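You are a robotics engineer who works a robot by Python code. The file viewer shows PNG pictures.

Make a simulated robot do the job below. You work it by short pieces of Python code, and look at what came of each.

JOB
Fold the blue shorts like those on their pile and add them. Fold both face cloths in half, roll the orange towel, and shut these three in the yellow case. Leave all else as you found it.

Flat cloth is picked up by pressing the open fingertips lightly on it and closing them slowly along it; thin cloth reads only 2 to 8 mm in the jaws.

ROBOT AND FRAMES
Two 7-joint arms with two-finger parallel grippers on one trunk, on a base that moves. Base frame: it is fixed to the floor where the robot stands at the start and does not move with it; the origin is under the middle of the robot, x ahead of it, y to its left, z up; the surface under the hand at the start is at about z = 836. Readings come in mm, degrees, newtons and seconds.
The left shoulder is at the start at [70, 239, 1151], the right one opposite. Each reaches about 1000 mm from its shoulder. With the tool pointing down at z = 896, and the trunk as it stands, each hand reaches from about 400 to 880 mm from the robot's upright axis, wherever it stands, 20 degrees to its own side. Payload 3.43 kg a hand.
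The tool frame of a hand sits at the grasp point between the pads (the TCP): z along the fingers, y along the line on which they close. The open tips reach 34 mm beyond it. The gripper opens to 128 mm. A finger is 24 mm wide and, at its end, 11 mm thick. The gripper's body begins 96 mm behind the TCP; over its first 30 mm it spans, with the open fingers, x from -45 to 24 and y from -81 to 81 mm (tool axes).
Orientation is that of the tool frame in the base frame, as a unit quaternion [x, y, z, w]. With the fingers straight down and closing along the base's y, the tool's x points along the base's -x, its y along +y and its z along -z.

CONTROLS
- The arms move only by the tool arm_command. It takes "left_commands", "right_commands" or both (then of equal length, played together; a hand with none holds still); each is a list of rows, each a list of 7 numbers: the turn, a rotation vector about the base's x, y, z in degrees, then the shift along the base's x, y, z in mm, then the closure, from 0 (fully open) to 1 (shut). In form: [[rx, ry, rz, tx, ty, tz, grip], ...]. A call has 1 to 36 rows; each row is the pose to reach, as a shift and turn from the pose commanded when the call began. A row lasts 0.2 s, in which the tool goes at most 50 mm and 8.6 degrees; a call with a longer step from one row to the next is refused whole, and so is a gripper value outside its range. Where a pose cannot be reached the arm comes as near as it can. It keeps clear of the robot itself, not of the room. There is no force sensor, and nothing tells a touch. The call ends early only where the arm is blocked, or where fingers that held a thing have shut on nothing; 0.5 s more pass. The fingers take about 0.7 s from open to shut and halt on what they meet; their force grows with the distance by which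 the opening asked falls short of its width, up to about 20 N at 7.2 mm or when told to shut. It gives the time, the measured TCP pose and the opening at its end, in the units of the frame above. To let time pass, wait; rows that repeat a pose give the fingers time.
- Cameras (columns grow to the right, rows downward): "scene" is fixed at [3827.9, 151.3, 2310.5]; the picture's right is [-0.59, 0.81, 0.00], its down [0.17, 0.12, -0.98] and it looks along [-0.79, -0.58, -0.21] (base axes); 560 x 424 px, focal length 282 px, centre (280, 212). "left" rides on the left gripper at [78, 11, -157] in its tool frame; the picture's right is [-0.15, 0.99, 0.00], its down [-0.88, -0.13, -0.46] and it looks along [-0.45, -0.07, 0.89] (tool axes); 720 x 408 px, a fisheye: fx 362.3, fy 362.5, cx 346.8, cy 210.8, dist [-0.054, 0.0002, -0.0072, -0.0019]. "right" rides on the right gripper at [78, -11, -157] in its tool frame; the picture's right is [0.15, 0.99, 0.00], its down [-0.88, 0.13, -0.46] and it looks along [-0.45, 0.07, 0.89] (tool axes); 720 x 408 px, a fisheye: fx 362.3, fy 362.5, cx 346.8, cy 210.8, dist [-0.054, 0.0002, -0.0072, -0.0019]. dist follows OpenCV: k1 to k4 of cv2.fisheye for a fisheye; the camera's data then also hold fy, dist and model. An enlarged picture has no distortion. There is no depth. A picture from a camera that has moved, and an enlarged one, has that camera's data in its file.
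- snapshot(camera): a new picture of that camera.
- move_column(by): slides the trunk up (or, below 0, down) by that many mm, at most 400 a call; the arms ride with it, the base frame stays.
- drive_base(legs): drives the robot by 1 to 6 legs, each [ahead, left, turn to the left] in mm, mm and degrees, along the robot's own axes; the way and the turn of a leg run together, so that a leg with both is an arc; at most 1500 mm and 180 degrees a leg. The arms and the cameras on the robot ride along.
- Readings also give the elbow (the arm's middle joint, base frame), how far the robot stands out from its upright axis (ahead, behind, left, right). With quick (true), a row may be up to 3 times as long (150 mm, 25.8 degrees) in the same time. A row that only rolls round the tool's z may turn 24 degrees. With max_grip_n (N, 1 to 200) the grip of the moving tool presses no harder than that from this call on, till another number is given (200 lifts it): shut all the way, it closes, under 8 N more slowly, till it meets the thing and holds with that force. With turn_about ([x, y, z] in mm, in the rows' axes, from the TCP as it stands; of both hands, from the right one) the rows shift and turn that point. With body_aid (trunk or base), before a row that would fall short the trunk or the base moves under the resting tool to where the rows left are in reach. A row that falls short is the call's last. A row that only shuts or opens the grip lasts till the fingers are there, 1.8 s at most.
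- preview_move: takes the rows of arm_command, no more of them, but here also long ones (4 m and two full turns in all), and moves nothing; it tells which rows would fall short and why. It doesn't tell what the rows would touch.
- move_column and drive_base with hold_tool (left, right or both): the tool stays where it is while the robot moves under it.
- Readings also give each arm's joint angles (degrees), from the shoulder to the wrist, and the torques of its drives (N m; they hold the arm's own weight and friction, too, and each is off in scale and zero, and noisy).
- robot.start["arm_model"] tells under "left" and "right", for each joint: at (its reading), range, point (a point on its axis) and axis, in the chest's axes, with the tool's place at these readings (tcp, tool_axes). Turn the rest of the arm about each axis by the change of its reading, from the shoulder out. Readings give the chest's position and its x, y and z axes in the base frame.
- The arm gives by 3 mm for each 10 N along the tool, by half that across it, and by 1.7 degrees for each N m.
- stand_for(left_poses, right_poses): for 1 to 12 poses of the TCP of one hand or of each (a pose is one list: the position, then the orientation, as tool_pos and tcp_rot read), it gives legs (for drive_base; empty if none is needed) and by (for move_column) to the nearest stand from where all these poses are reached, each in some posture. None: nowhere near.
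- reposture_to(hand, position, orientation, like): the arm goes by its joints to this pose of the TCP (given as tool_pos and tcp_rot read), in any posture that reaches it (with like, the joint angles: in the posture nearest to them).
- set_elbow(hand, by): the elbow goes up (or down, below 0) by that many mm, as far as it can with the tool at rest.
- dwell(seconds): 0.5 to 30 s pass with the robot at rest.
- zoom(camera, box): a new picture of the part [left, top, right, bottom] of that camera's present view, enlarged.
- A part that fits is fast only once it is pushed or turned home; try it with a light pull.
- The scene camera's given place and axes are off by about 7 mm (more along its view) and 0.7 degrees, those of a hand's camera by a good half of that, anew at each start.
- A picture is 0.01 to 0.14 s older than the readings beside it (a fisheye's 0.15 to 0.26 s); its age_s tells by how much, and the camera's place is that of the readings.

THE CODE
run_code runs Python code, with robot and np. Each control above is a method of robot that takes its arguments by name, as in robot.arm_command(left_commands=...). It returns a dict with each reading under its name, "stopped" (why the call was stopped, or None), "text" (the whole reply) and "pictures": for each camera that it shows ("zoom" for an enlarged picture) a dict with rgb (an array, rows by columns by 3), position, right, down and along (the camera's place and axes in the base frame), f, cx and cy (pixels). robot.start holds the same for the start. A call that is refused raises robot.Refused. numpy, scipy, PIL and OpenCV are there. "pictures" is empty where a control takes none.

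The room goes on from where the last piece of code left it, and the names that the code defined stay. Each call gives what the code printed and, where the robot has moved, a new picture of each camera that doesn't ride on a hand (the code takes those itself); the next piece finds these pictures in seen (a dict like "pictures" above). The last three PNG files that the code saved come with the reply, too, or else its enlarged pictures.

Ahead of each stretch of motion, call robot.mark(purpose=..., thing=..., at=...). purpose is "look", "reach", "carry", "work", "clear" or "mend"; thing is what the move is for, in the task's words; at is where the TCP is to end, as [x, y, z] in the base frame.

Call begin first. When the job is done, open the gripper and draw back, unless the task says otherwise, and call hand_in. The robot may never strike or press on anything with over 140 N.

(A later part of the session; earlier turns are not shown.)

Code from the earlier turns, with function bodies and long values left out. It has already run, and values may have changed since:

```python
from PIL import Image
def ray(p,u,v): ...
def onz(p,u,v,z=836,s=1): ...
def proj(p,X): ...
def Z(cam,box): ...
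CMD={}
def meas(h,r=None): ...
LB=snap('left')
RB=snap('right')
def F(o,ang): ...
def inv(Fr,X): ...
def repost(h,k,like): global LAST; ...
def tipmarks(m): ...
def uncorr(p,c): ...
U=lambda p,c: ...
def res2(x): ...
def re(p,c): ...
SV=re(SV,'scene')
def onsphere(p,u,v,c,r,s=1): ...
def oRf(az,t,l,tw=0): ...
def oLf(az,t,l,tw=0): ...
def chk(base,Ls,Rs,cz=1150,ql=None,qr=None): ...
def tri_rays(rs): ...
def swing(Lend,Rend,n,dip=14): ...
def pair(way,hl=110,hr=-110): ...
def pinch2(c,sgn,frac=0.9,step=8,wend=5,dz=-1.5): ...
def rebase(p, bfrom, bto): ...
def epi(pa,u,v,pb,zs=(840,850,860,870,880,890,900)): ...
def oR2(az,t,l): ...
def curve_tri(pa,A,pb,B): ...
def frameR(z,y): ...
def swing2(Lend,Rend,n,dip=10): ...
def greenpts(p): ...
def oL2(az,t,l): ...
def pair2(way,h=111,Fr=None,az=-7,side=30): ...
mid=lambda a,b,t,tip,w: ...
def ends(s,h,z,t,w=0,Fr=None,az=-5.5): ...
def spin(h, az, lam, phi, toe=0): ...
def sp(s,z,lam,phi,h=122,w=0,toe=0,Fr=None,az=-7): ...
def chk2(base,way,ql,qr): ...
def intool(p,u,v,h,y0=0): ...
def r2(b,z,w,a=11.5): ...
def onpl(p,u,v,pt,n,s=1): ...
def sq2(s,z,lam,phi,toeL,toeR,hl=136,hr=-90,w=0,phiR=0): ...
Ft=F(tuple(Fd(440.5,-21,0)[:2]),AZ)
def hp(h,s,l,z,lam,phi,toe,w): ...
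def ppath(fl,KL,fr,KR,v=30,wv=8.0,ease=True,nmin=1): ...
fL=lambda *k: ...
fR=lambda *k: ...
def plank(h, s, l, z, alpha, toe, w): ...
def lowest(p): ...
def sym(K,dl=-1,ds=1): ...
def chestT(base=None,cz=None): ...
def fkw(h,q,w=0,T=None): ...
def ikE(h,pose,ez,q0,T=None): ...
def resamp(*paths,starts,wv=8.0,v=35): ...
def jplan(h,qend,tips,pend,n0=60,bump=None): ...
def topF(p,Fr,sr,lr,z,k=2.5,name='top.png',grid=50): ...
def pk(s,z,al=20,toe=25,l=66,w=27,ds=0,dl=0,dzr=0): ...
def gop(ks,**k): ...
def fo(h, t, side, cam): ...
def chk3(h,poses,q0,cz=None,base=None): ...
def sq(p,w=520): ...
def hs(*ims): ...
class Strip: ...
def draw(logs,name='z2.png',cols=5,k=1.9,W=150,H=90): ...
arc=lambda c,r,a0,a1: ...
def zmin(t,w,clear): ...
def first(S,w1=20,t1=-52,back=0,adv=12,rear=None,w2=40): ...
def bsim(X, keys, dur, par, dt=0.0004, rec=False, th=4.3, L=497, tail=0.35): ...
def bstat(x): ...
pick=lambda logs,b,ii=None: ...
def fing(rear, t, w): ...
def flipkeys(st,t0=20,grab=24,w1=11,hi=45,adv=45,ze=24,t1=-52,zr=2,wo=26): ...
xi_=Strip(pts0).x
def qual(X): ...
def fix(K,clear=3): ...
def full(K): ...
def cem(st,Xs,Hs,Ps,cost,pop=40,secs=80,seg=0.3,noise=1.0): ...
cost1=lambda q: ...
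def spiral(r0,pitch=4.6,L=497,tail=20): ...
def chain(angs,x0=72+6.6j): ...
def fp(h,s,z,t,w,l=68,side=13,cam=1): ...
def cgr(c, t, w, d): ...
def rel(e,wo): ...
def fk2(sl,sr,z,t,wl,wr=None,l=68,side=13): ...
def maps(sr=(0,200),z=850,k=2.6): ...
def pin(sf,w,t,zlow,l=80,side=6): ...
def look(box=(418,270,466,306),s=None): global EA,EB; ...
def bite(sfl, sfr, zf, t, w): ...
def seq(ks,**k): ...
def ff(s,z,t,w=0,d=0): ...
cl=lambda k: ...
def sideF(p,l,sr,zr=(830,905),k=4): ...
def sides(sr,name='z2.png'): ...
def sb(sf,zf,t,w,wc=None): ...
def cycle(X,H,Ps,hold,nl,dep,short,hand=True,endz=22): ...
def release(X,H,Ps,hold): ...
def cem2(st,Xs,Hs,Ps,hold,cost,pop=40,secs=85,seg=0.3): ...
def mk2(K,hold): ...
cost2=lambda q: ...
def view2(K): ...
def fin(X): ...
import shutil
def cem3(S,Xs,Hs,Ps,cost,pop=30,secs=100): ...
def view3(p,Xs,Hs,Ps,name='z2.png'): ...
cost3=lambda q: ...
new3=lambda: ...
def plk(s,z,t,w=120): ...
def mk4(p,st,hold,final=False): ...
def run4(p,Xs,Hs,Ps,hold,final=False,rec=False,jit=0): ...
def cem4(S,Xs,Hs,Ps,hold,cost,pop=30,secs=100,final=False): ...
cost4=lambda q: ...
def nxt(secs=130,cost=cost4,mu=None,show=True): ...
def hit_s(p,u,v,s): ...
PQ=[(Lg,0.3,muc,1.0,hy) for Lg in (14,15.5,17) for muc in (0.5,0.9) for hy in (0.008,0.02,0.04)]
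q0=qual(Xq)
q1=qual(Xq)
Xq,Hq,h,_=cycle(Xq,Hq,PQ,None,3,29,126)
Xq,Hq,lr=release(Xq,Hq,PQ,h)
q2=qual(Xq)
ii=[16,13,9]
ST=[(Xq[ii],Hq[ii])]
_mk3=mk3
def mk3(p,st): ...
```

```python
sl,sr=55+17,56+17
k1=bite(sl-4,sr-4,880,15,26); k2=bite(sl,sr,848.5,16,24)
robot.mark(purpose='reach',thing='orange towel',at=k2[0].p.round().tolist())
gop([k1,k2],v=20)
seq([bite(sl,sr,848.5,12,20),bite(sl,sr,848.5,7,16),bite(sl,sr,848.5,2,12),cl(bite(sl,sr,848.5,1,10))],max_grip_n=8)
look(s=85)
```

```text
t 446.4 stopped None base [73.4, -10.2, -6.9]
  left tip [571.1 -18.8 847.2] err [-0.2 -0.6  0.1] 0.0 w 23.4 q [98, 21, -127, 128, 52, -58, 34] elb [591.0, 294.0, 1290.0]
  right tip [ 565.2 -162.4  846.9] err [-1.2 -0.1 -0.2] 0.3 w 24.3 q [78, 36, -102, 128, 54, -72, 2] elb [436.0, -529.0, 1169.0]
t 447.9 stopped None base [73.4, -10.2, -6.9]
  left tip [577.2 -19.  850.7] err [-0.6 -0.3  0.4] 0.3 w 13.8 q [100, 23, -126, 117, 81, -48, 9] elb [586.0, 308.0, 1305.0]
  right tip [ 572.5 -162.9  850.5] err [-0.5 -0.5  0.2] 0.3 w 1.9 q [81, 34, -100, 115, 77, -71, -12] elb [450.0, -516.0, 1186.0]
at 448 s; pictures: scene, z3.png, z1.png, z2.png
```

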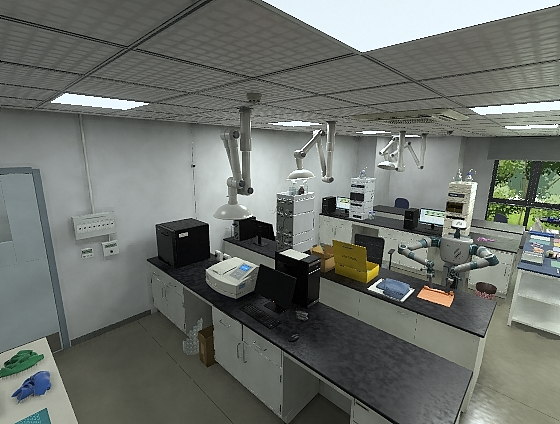

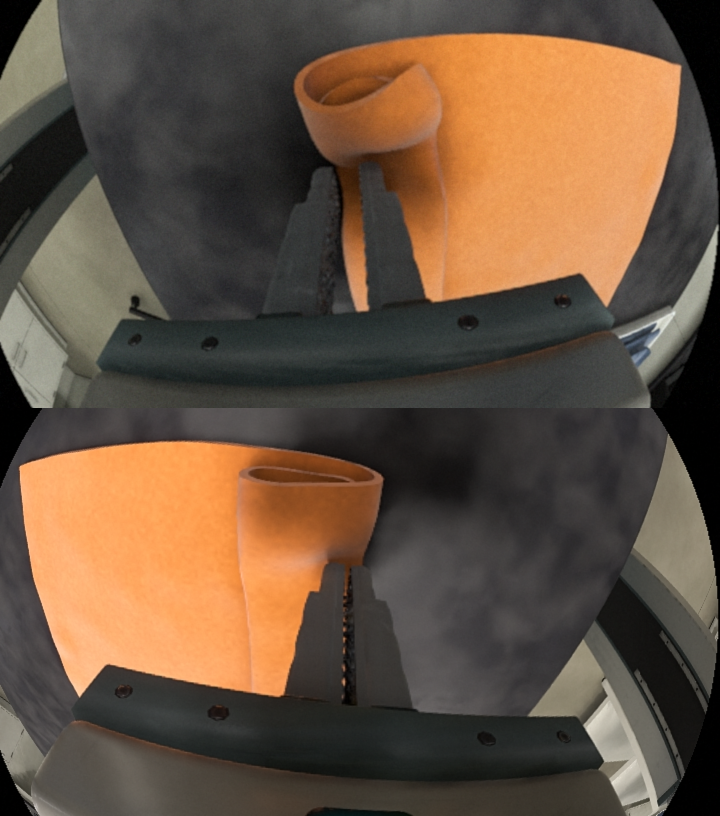

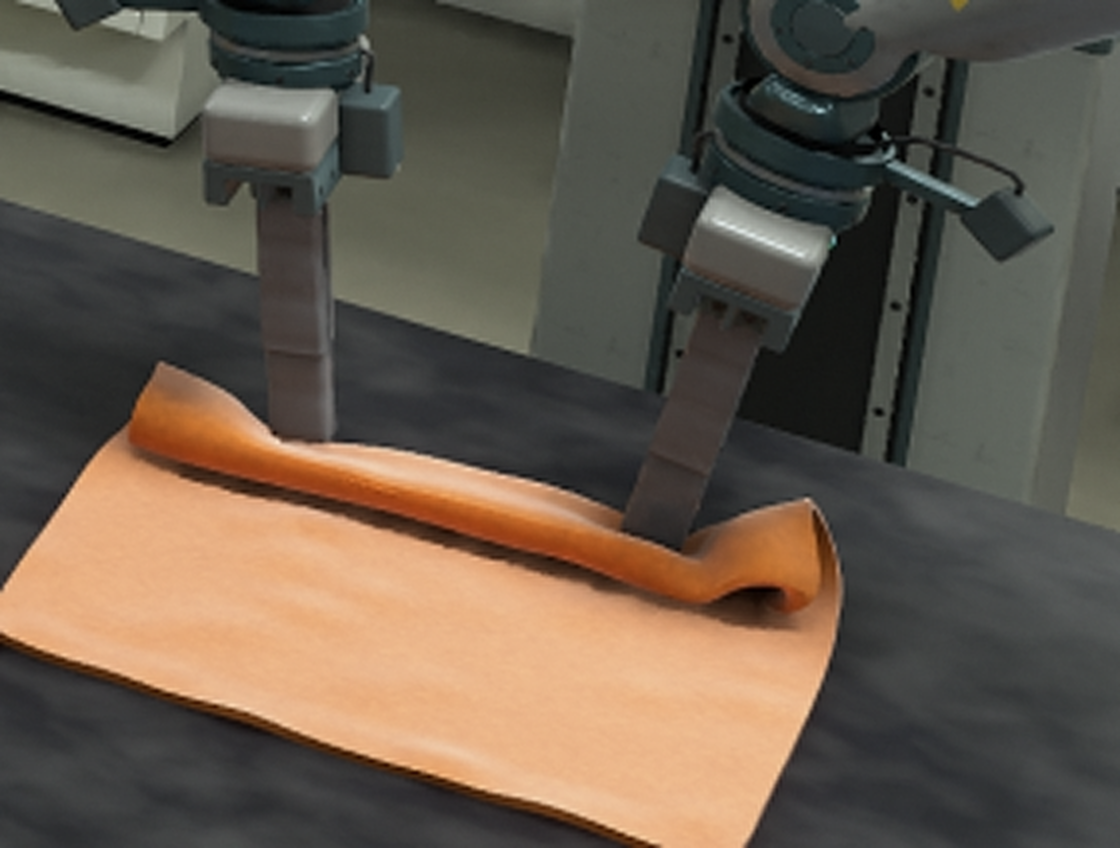

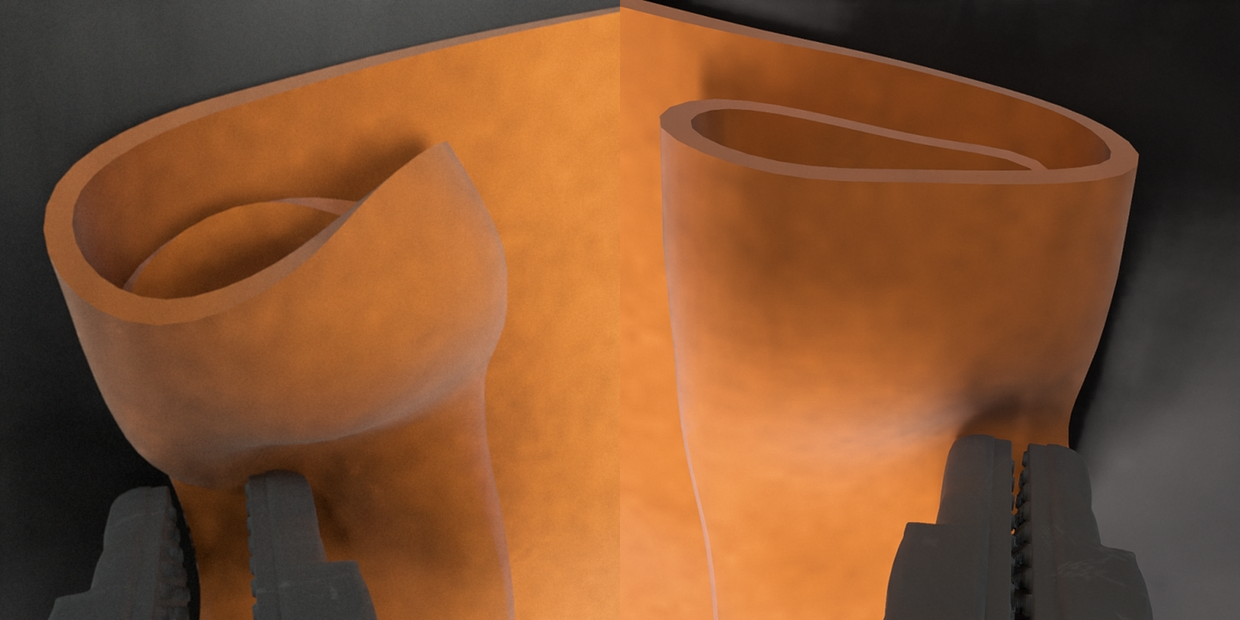

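```python
sl,sr=55+24,55+25
k2=bite(sl,sr,852,18,34)
robot.mark(purpose='mend',thing='orange towel',at=k2[0].p.round().tolist())
seq([bite(73,74,858,4,14),bite(76,77,870,9,28),bite(sl-1,sr-1,872,14,38),bite(sl,sr,862,17,37),k2,k2],max_grip_n=200)
robot.mark(purpose='reach',thing='orange towel',at=k2[0].p.round().tolist())
seq([bite(sl,sr,852,19,29),bite(sl,sr,852,19,24),bite(sl,sr,852,17,19),bite(sl,sr,852.5,13,14),cl(bite(sl,sr,853,10,10))],max_grip_n=10)
look(s=85)
```

```text
t 450.6 stopped None base [73.4, -10.2, -6.9]
  left tip [572.9 -18.4 848.1] err [-0.5  0.1 -0.5] 0.6 w 33.6 q [98, 21, -127, 129, 50, -59, 35] elb [591.0, 295.0, 1287.0]
  right tip [ 568.8 -162.   848.2] err [ 0.1  0.1 -0.5] 0.2 w 34.2 q [78, 36, -103, 128, 51, -72, 4] elb [436.0, -529.0, 1171.0]
t 452.1 stopped None base [73.4, -10.2, -6.9]
  left tip [584.6 -19.  853.2] err [-0.1 -0.2 -0.8] 0.5 w 5.8 q [100, 22, -126, 122, 65, -52, 22] elb [588.0, 305.0, 1303.0]
  right tip [ 580.6 -162.1  853.6] err [ 0.5  0.7 -0.5] 0.3 w 0.0 q [81, 35, -102, 121, 65, -70, -4] elb [446.0, -522.0, 1188.0]
at 452 s; pictures: scene, z3.png, z1.png, z2.png
```

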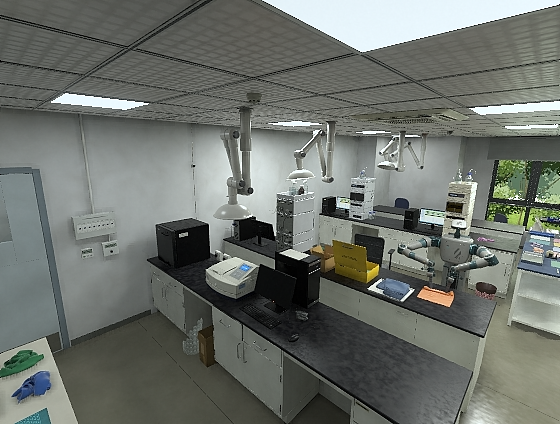

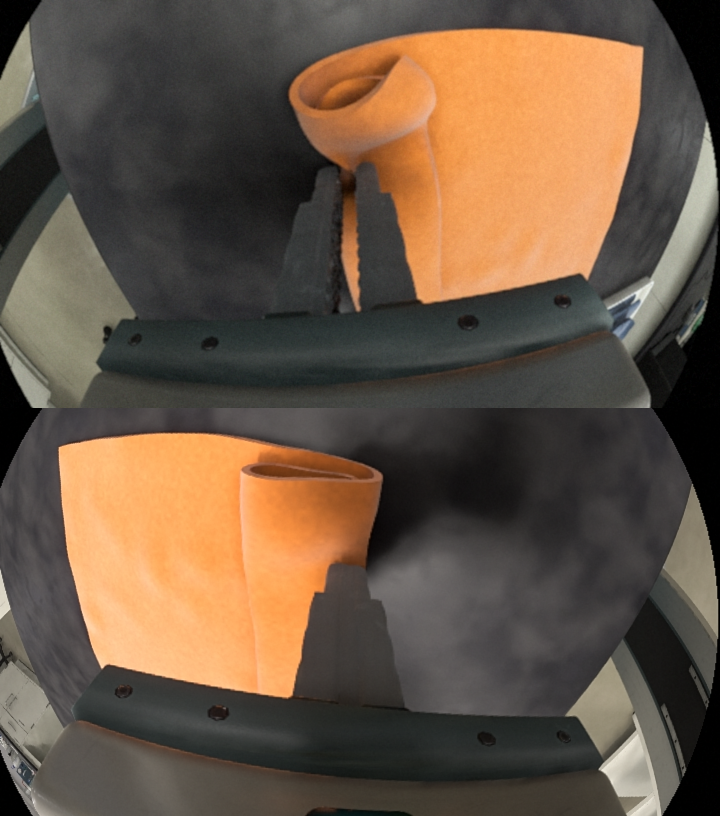

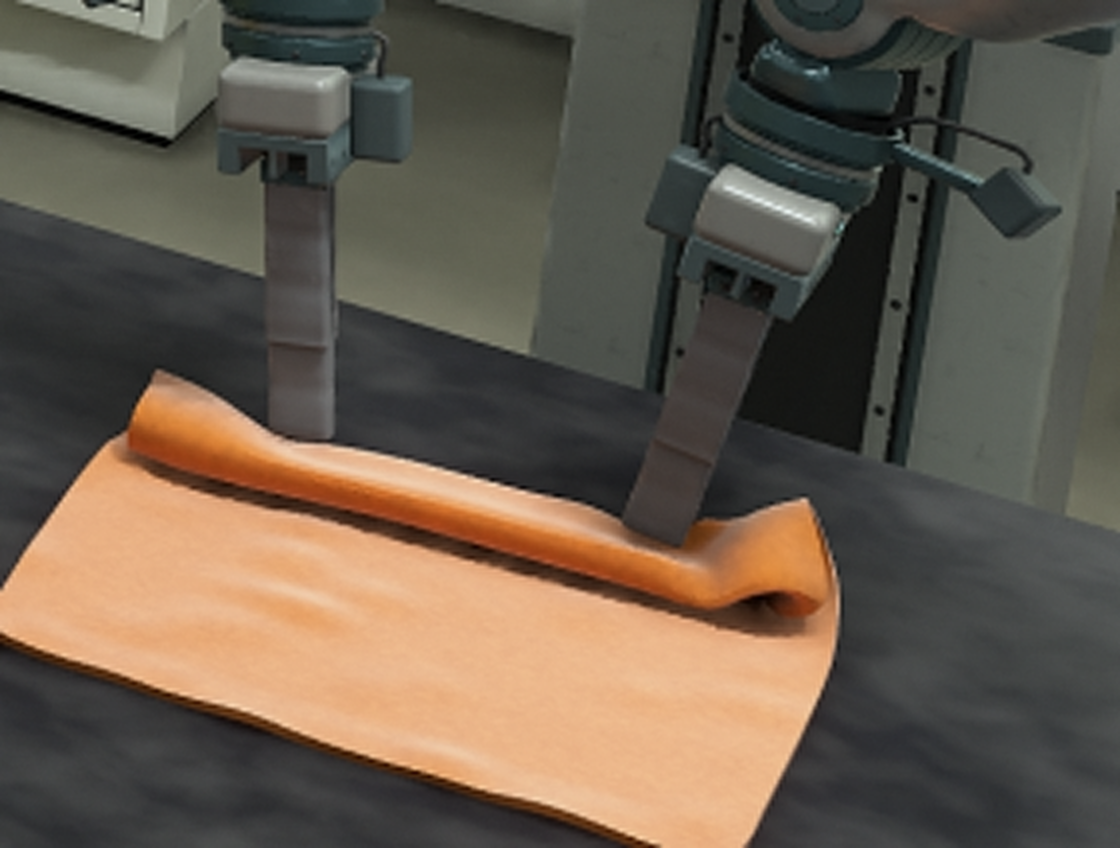

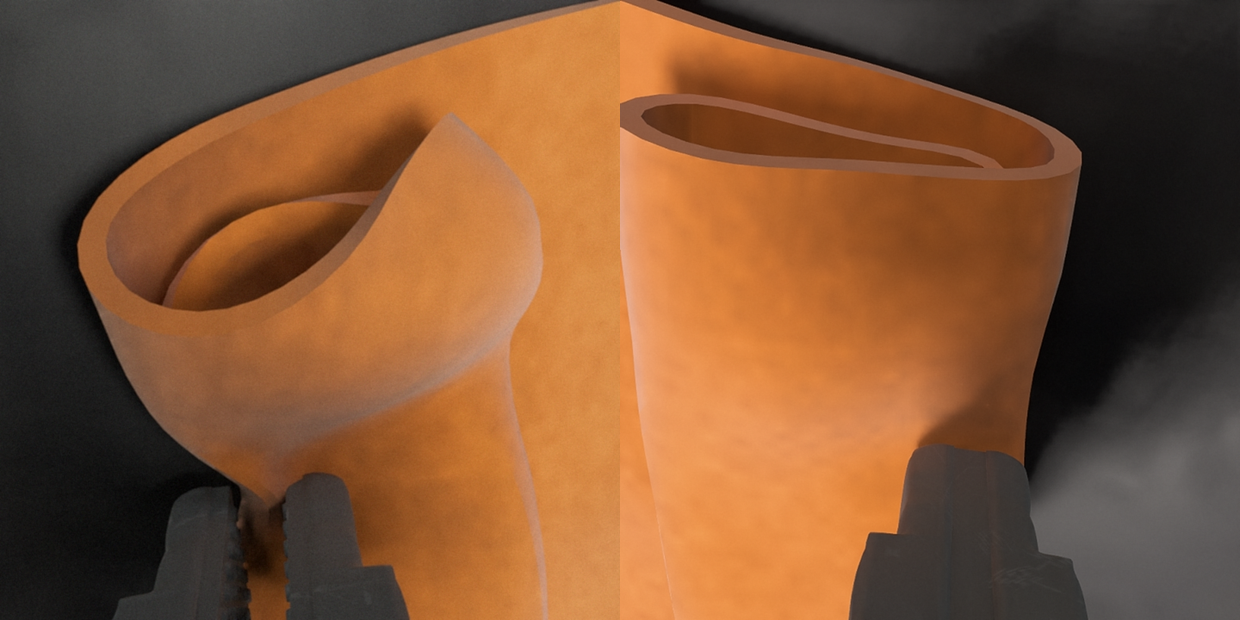

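```python
maps((20,170),z=847,k=3); a=Z('right',[300,120,420,240]); b=Z('left',[290,130,410,250]); Image.fromarray(hs(sq(b,600),sq(a,600))).save('z2.png')
for h in ('left','right'):
    m=meas(h); print(h,[inv(Ft,m.tip()+m.R.apply([0,y,0])).tolist() for y in (-m.w/2-11,-m.w/2,m.w/2,m.w/2+11)])
```

```text
left [[60.0, 68.9, 850.9], [70.9, 68.8, 852.7], [76.6, 68.8, 853.7], [87.5, 68.8, 855.5]]
right [[86.6, -74.4, 855.5], [75.8, -74.3, 853.6], [75.8, -74.3, 853.6], [64.9, -74.3, 851.6]]
at 452 s; pictures: top.png, z2.png
```

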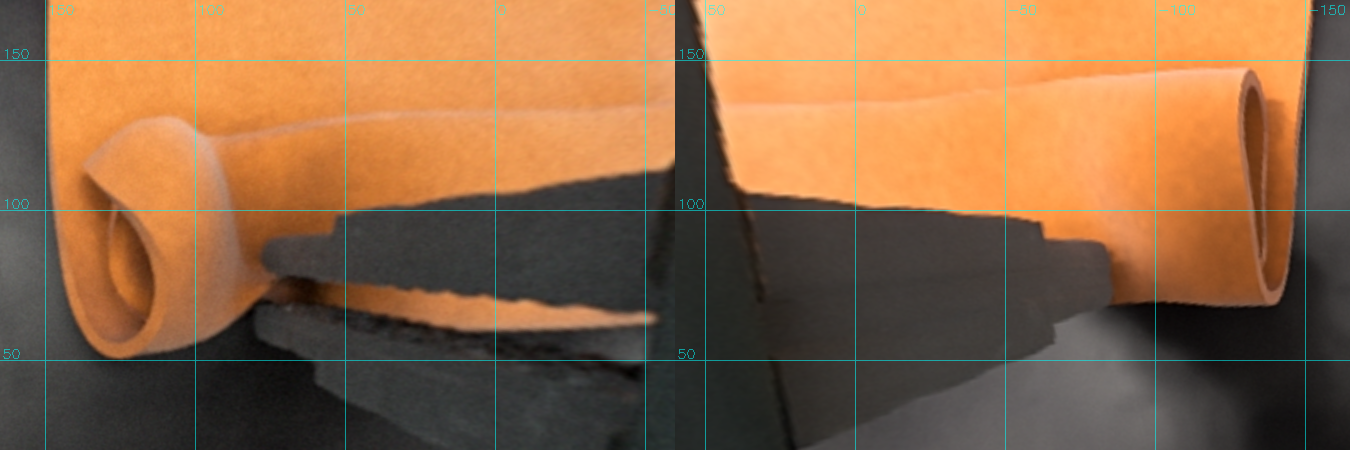

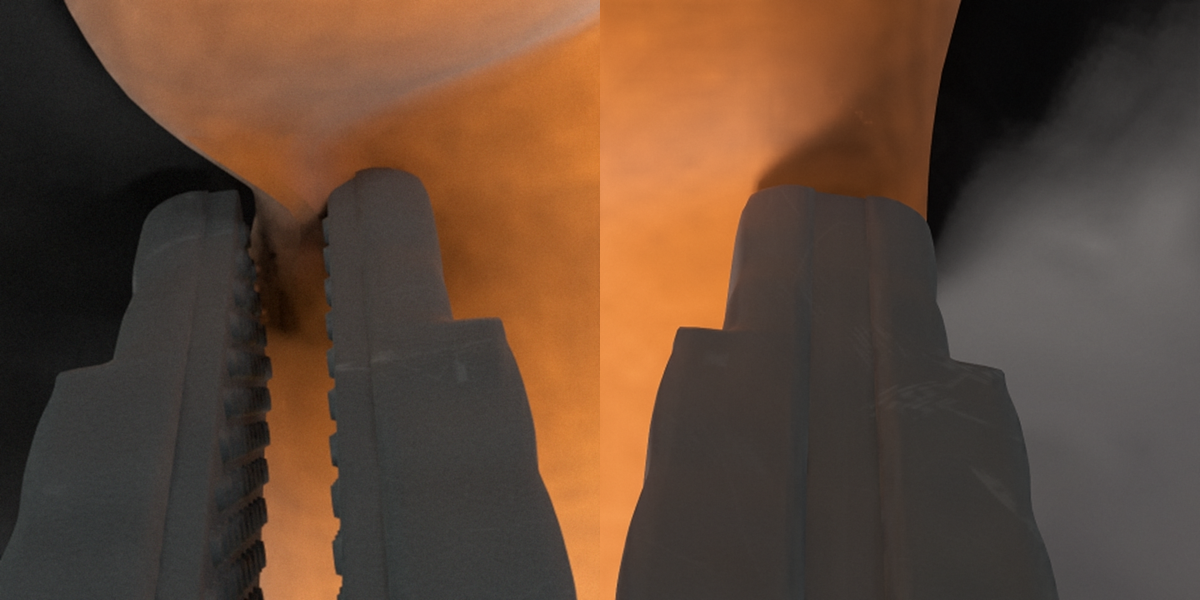

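```python
def mk3(p,st):
    p=p.copy(); p[:,0]=np.maximum(p[:,0],0.38); p[:,5]=np.maximum(p[:,5],10); return _mk3(p,st)
cost5=lambda q: q[:,0]+0.18*q[:,1]+12*np.maximum(q[:,2]-0.3,0)+20*q[:,6]
SEQ=[]; ST=ST[:1]
nxt(secs=130,mu=[0.42,16,2,-8,16,13, 10,36,8, 62,50,-26, 120,22,-42],cost=cost5); shutil.copy('z2.png','z1.png'); pA=SEQ[-1]; stA=ST[-1]
SEQ=[]; ST=ST[:1]
nxt(secs=130,mu=[0.42,16,2,8,2,14, 25,32,0, 66,42,-26, 115,24,-45],cost=cost5); pB=SEQ[-1]; stB=ST[-1]
```

```text
[(236, 231), (230, 230), (230, 230), (230, 230), (230, 230), (231, 230), (232, 230), (230, 229), (230, 230), (230, 229), (231, 229), (230, 229), (230, 229), (233, 230), (229, 229), (229, 229), (229, 229), (229, 229), (230, 229), (229, 228), (229, 229), (229, 228), (228, 228)]
[0.07, 8.0, 2.42, 3.8, 13.11, 15.67, 15.67, 40.65, 17.34, 65.26, 48.32, 2.79, 104.52, 18.6, -35.83]
[[194.2 183.    0.    2.   67.7  33. ]
 [196.9 175.    0.    2.   69.8  32.9]
 [194.5 192.2   0.    2.   68.7  31.6]]
[(232, 230), (231, 230), (231, 229), (229, 229), (228, 228), (229, 229), (230, 229), (229, 229), (229, 228), (228, 228), (229, 228), (229, 229), (228, 228), (228, 228), (229, 228), (227, 227), (230, 228), (230, 228), (229, 228), (228, 228), (229, 228), (228, 228)]
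[0.03, 17.0, 1.29, 16.6, 27.23, 10.39, 13.54, 42.11, 35.67, 71.38, 38.2, -24.57, 103.99, 9.35, -30.54]
[[193.4 185.9   0.    2.   66.8  32.4]
 [197.1 175.4   0.    2.   69.9  32.3]
 [194.3 193.    0.    2.   68.4  31.2]]
at 452 s; pictures: z1.png, z2.png
```

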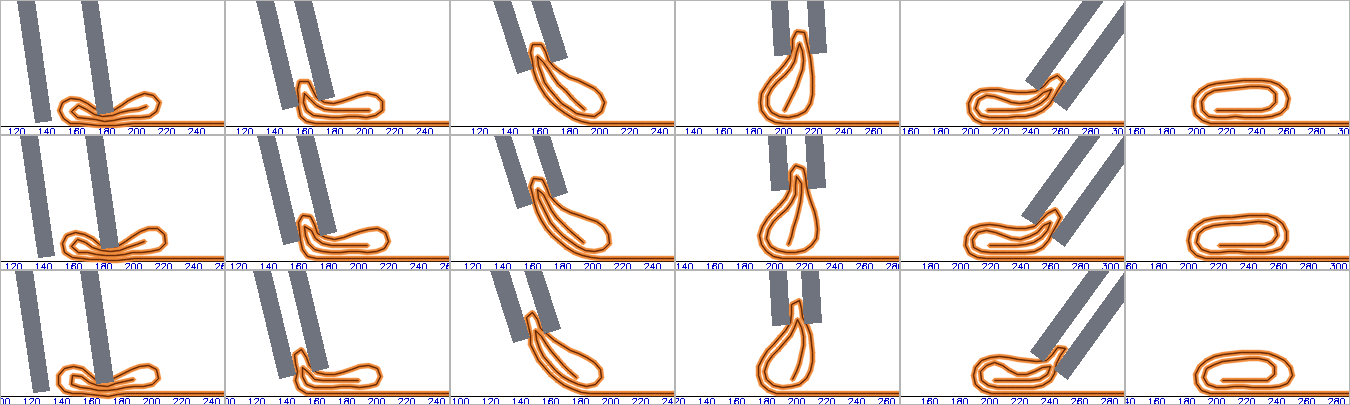

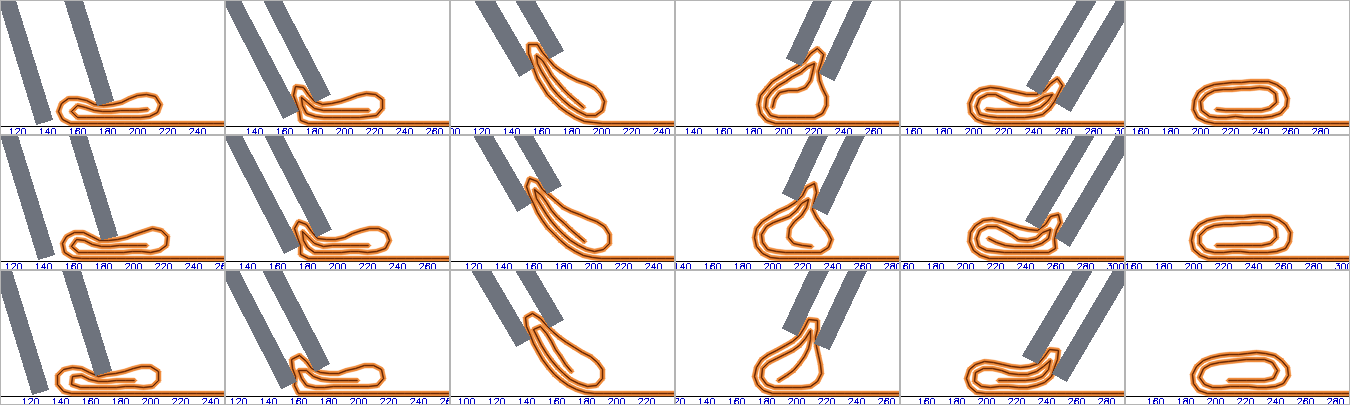

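```python
sl,sr=62+30,67+30
k2=bite(sl,sr,849,13,41)
robot.mark(purpose='mend',thing='orange towel',at=k2[0].p.round().tolist())
seq([bite(82,84,860,10,18),bite(87,90,871,11,34),bite(sl,sr,872,12,45),bite(sl,sr,860,13,43),k2,k2],max_grip_n=200)
robot.mark(purpose='reach',thing='orange towel',at=k2[0].p.round().tolist())
seq([bite(sl,sr,849,14,35),bite(sl-1,sr-1,849,14,29),bite(sl-2,sr-2,849.5,13,24),bite(sl-3,sr-3,850.5,11,19),cl(bite(sl-3,sr-3,851.5,10,15))],max_grip_n=10)
look(s=95)
```

```text
t 453.7 stopped None base [73.4, -10.2, -6.9]
  left tip [582.4 -18.8 847. ] err [-0.4  0.1  0.7] 0.4 w 41.0 q [98, 22, -126, 124, 59, -55, 27] elb [589.0, 305.0, 1291.0]
  right tip [ 581.8 -162.7  847.2] err [-0.1  0.2  0.9] 0.2 w 41.3 q [81, 36, -103, 123, 60, -69, -2] elb [444.0, -523.0, 1183.0]
t 455.4 stopped None base [73.4, -10.2, -6.9]
  left tip [591.9 -19.4 852.1] err [-0.4 -0.2  0.1] 0.4 w 9.6 q [100, 22, -126, 121, 66, -51, 21] elb [587.0, 306.0, 1303.0]
  right tip [ 591.4 -162.9  852.1] err [-0.   0.4  0.1] 0.1 w 9.0 q [82, 35, -102, 119, 66, -69, -6] elb [448.0, -519.0, 1190.0]
at 456 s; pictures: scene, z3.png, z1.png, z2.png
```

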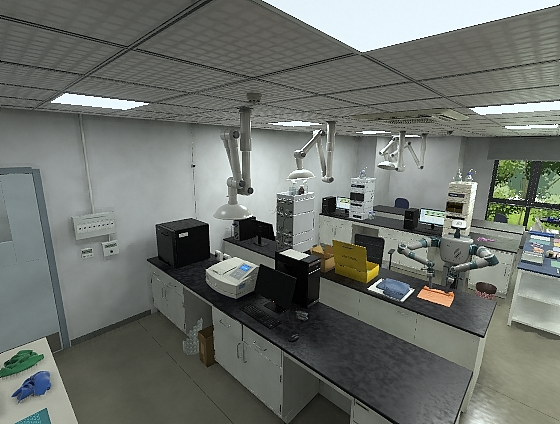

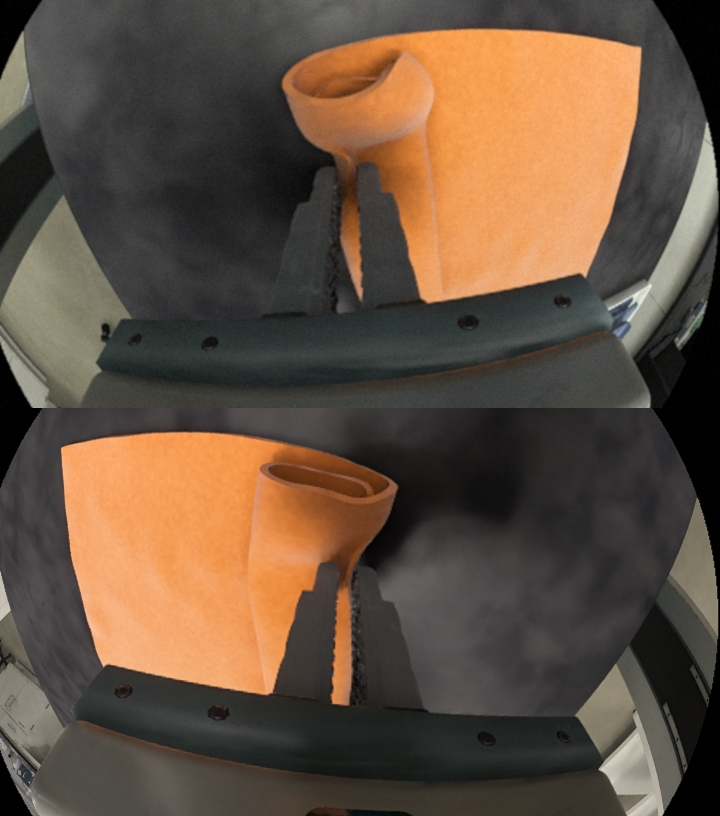

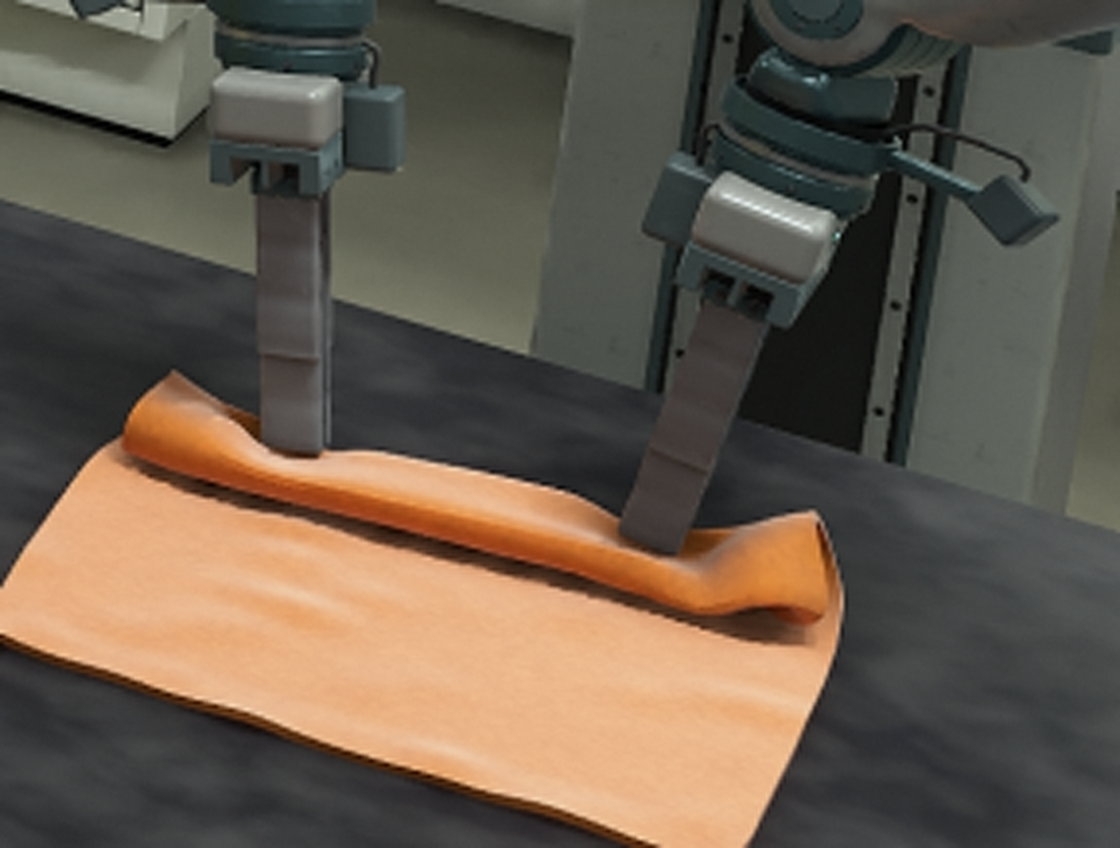

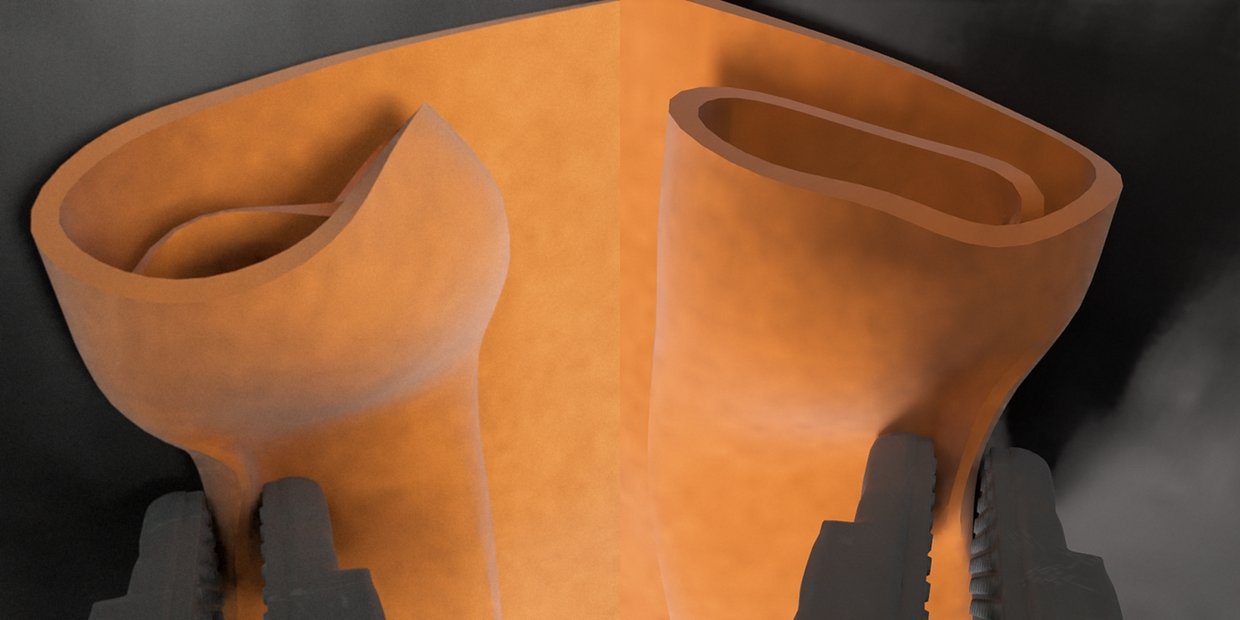

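```python
ks=[ff(14,854,10,d=-1),ff(12,877,12,d=-0.5),ff(56,886,-6),ff(88,875,-26),ff(104,857,-37)]
robot.mark(purpose='work',thing='orange towel',at=ks[-1][0].p.round().tolist())
gop(ks[:1],v=22); gop(ks[1:],v=19,wv=7)
look(s=85); maps((0,180),z=856)
```

```text
t 457.2 stopped None base [73.4, -10.2, -6.9]
  left tip [523.9 -16.5 853.4] err [ 0.1 -0.3 -0.6] 0.2 w 5.8 q [98, 21, -126, 132, 58, -58, 34] elb [591.0, 295.0, 1291.0]
  right tip [ 520.7 -160.1  853.7] err [ 0.6  0.1 -0.4] 0.4 w 4.8 q [80, 37, -103, 132, 60, -73, 4] elb [437.0, -531.0, 1179.0]
t 459.6 stopped None base [73.4, -10.2, -6.9]
  left tip [613.8 -20.2 857.8] err [-1.   0.1  0.7] 0.4 w 4.5 q [87, 18, -114, 73, 132, -80, -40] elb [595.0, 270.0, 1212.0]
  right tip [ 608.7 -163.5  858.3] err [0.  0.5 1.3] 0.2 w 4.2 q [78, 18, -97, 67, 116, -96, -44] elb [504.0, -411.0, 1162.0]
at 460 s; pictures: scene, z1.png, z2.png, top.png
```

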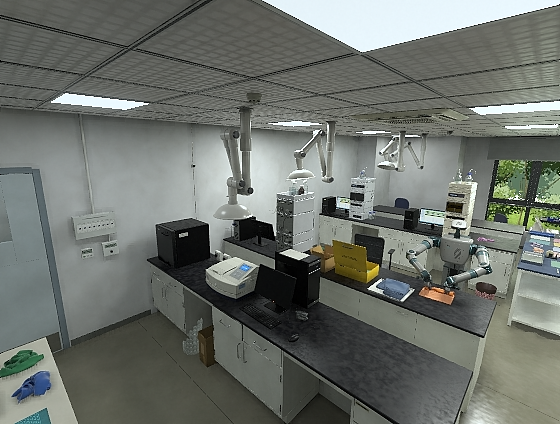

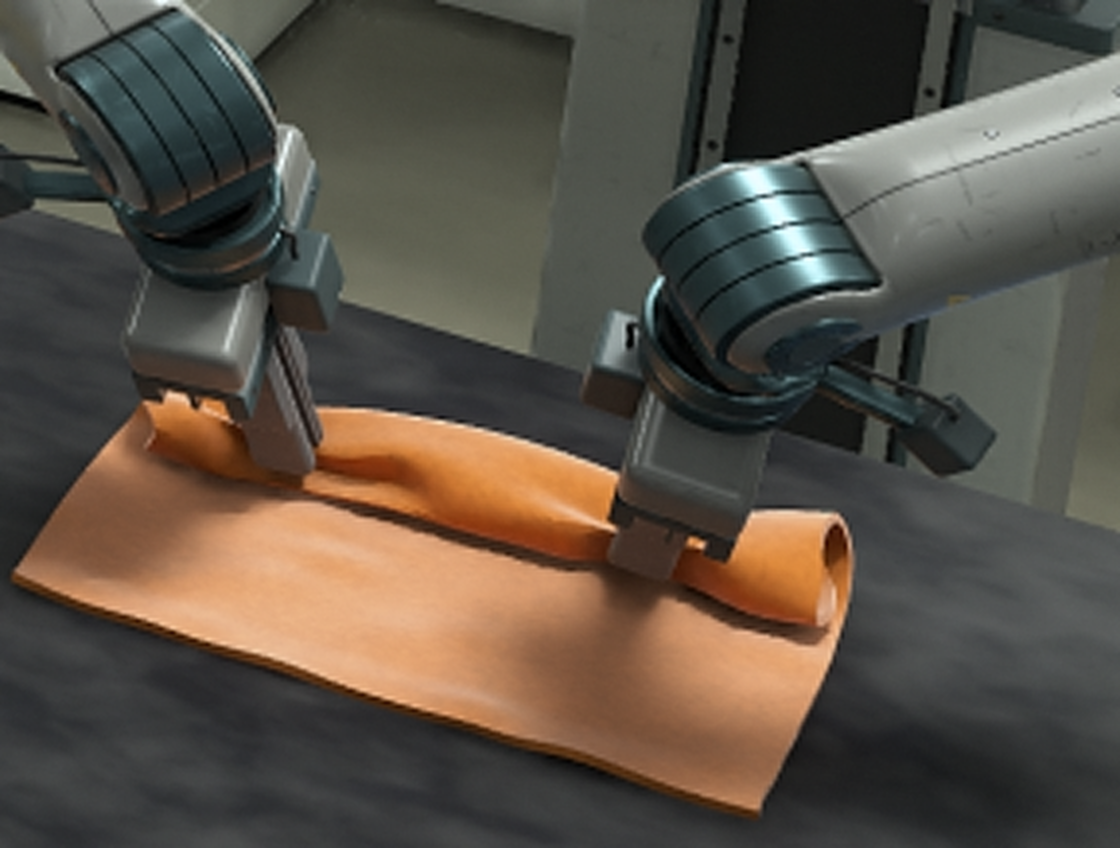

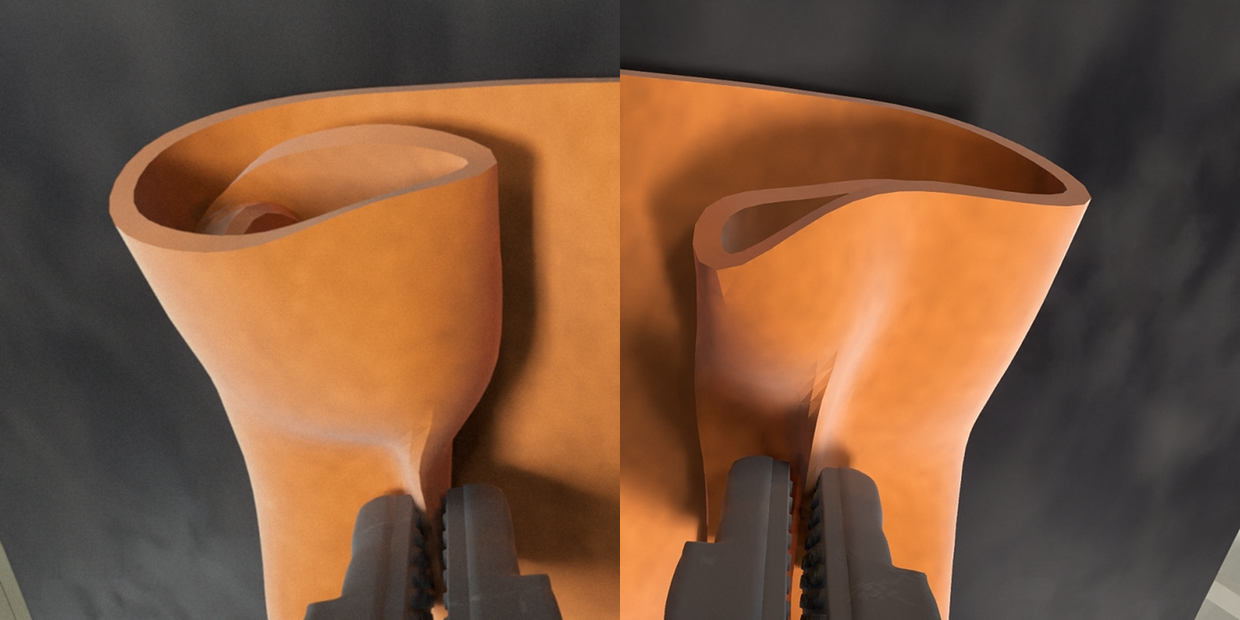

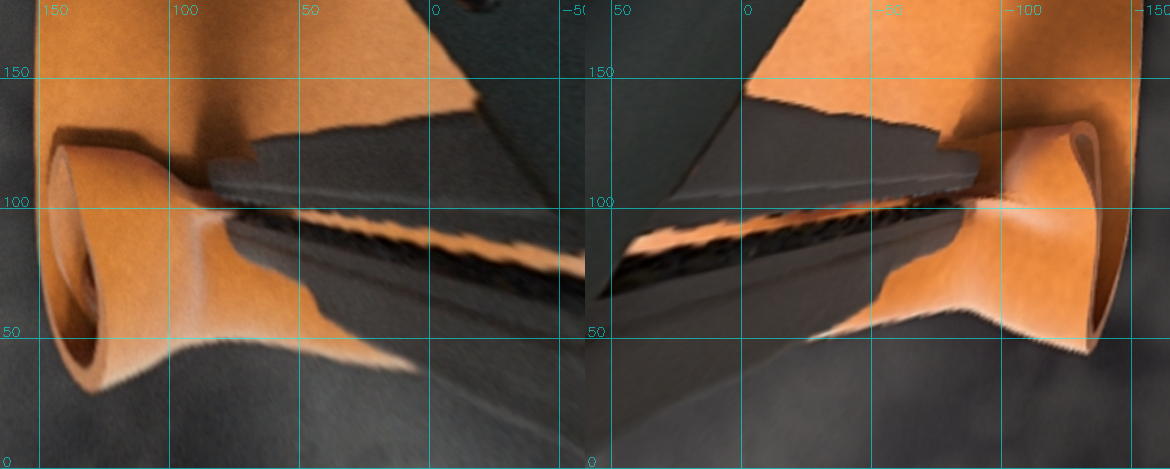

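```python
k=ff(68,908,10,42)
robot.mark(purpose='reach',thing='orange towel',at=k[0].p.round().tolist())
seq([ff(101,862,-37,16),ff(102,865,-37,20)],max_grip_n=200)
gop([ff(122,880,-35,24),ff(120,906,-22,32),k],v=30,wv=8)
look(s=85); maps((0,180),z=855)
```

```text
t 461.3 stopped None base [73.4, -10.2, -6.9]
  left tip [613.1 -19.4 864.1] err [ 0.3  0.7 -1. ] 0.3 w 19.8 q [87, 18, -114, 74, 132, -80, -39] elb [595.0, 273.0, 1216.0]
  right tip [ 606.6 -164.1  864.3] err [-0.1 -0.2 -0.8] 0.4 w 20.2 q [79, 19, -97, 68, 116, -96, -43] elb [503.0, -415.0, 1164.0]
t 463.6 stopped None base [73.4, -10.2, -6.9]
  left tip [579.1 -18.8 906.7] err [ 0.5 -0.1 -1.3] 0.6 w 40.6 q [107, 23, -125, 126, 72, -52, 21] elb [577.0, 312.0, 1349.0]
  right tip [ 572.6 -163.   907.5] err [-0.2 -0.5 -0.5] 0.3 w 42.2 q [89, 36, -102, 125, 72, -71, -2] elb [448.0, -526.0, 1236.0]
at 464 s; pictures: scene, z1.png, z2.png, top.png
```

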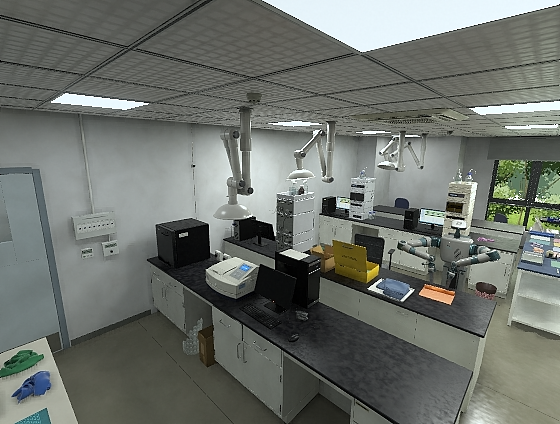

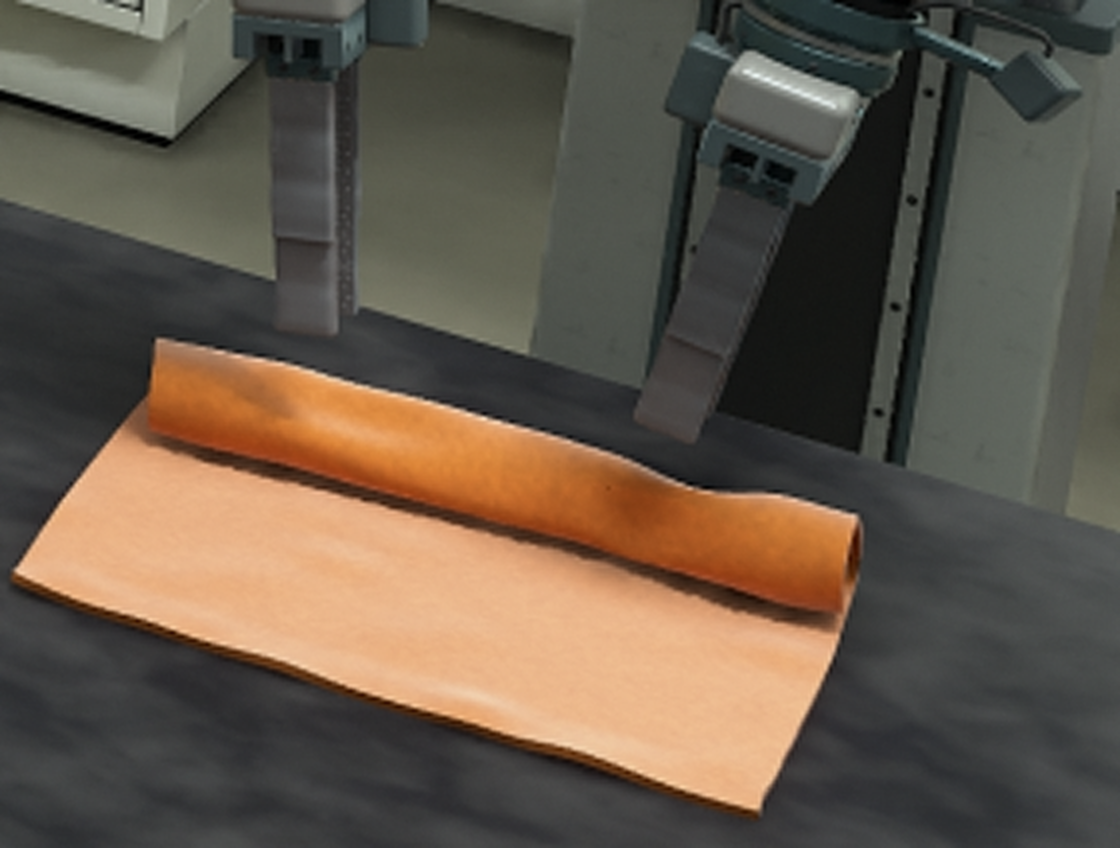

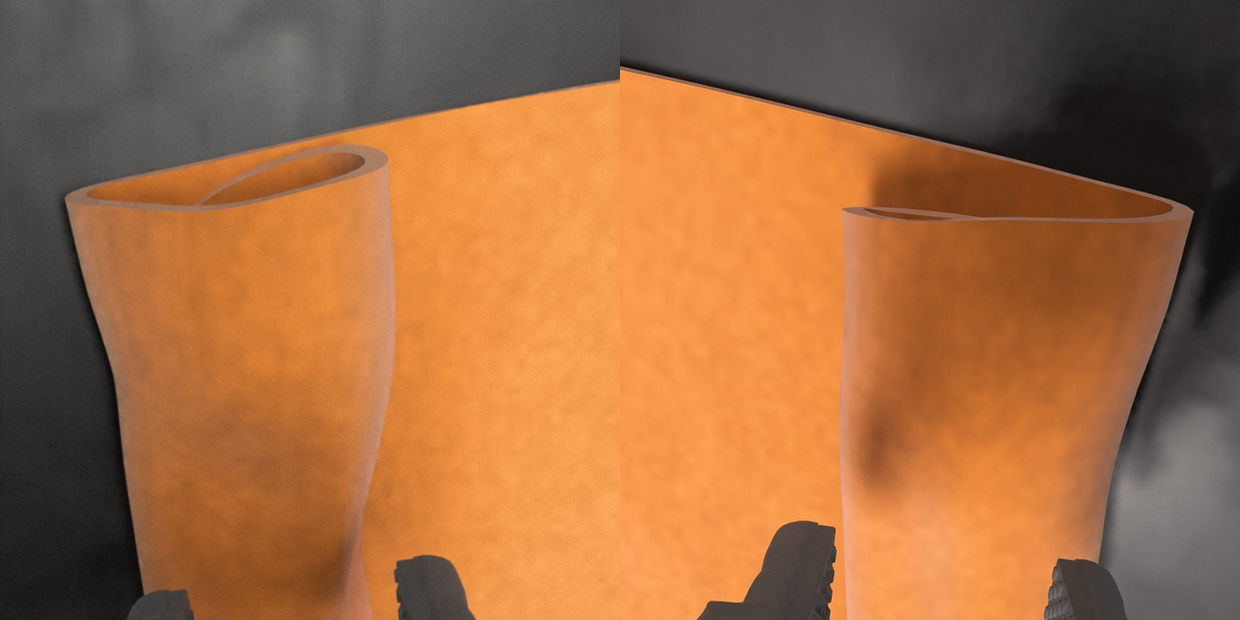

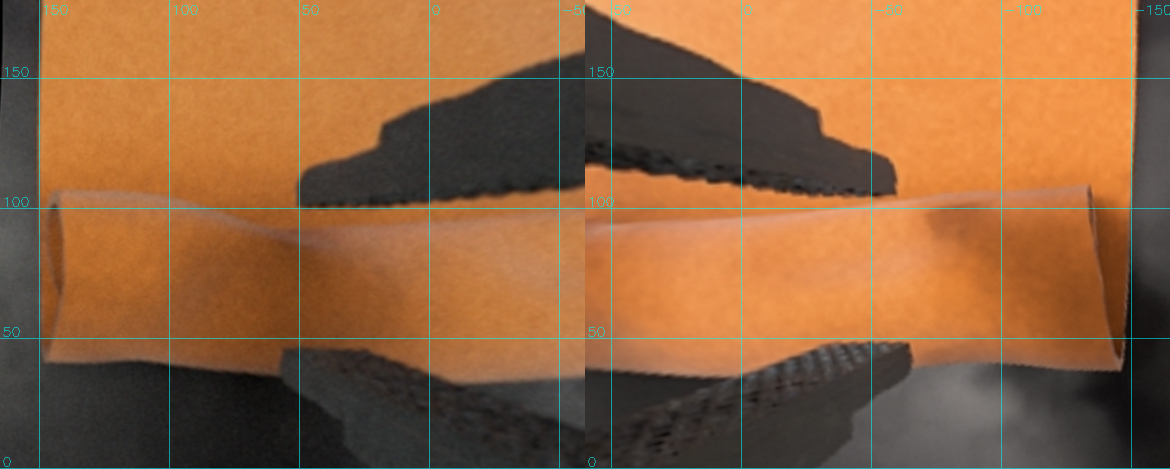

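```python
for u,v in ((200,345),(300,367),(400,394),(550,436),(690,488),(800,499)): print([hit_s(SV,u/2,v/2,s).tolist() for s in (50,)])
for u,v in ((14,576),(400,704),(760,812)): print('far',inv(Ft,onz(SV,u/2,v/2,838)))
SEQ=[pA]; ST=[ST[0],stA]
nxt(secs=150,mu=[0.42,12,2,4,12,16, 14,42,14, 62,50,-6, 106,20,-37],cost=cost5)
```

```text
[[50.0, -123.4, 872.2]]
[[50.0, -81.0, 875.1]]
[[50.0, -39.0, 875.4]]
[[50.0, 22.7, 875.2]]
[[50.0, 79.8, 868.9]]
[[50.0, 122.0, 878.2]]
far [ 273.6 -149.9  838. ]
far [284.5   7.8 838. ]
far [283.6 143.9 838. ]
[(218, 212), (213, 212), (214, 212), (212, 212), (212, 212), (213, 213), (212, 212), (213, 213), (212, 212), (212, 212), (211, 211), (213, 212), (212, 212), (212, 212), (212, 211), (212, 212), (213, 212), (212, 211), (211, 211), (212, 212), (212, 212)]
[0.35, 14.52, 0.72, -5.44, 11.44, 10.86, 16.17, 44.68, 23.1, 73.05, 36.67, 3.46, 100.16, 17.02, -34.69]
[[186.1 129.8   0.    2.6  66.4  34.6]
 [189.3 123.7   0.1   2.5  68.4  34.1]
 [187.  142.1   0.    2.5  66.8  33.3]]
at 464 s; pictures: z2.png
```

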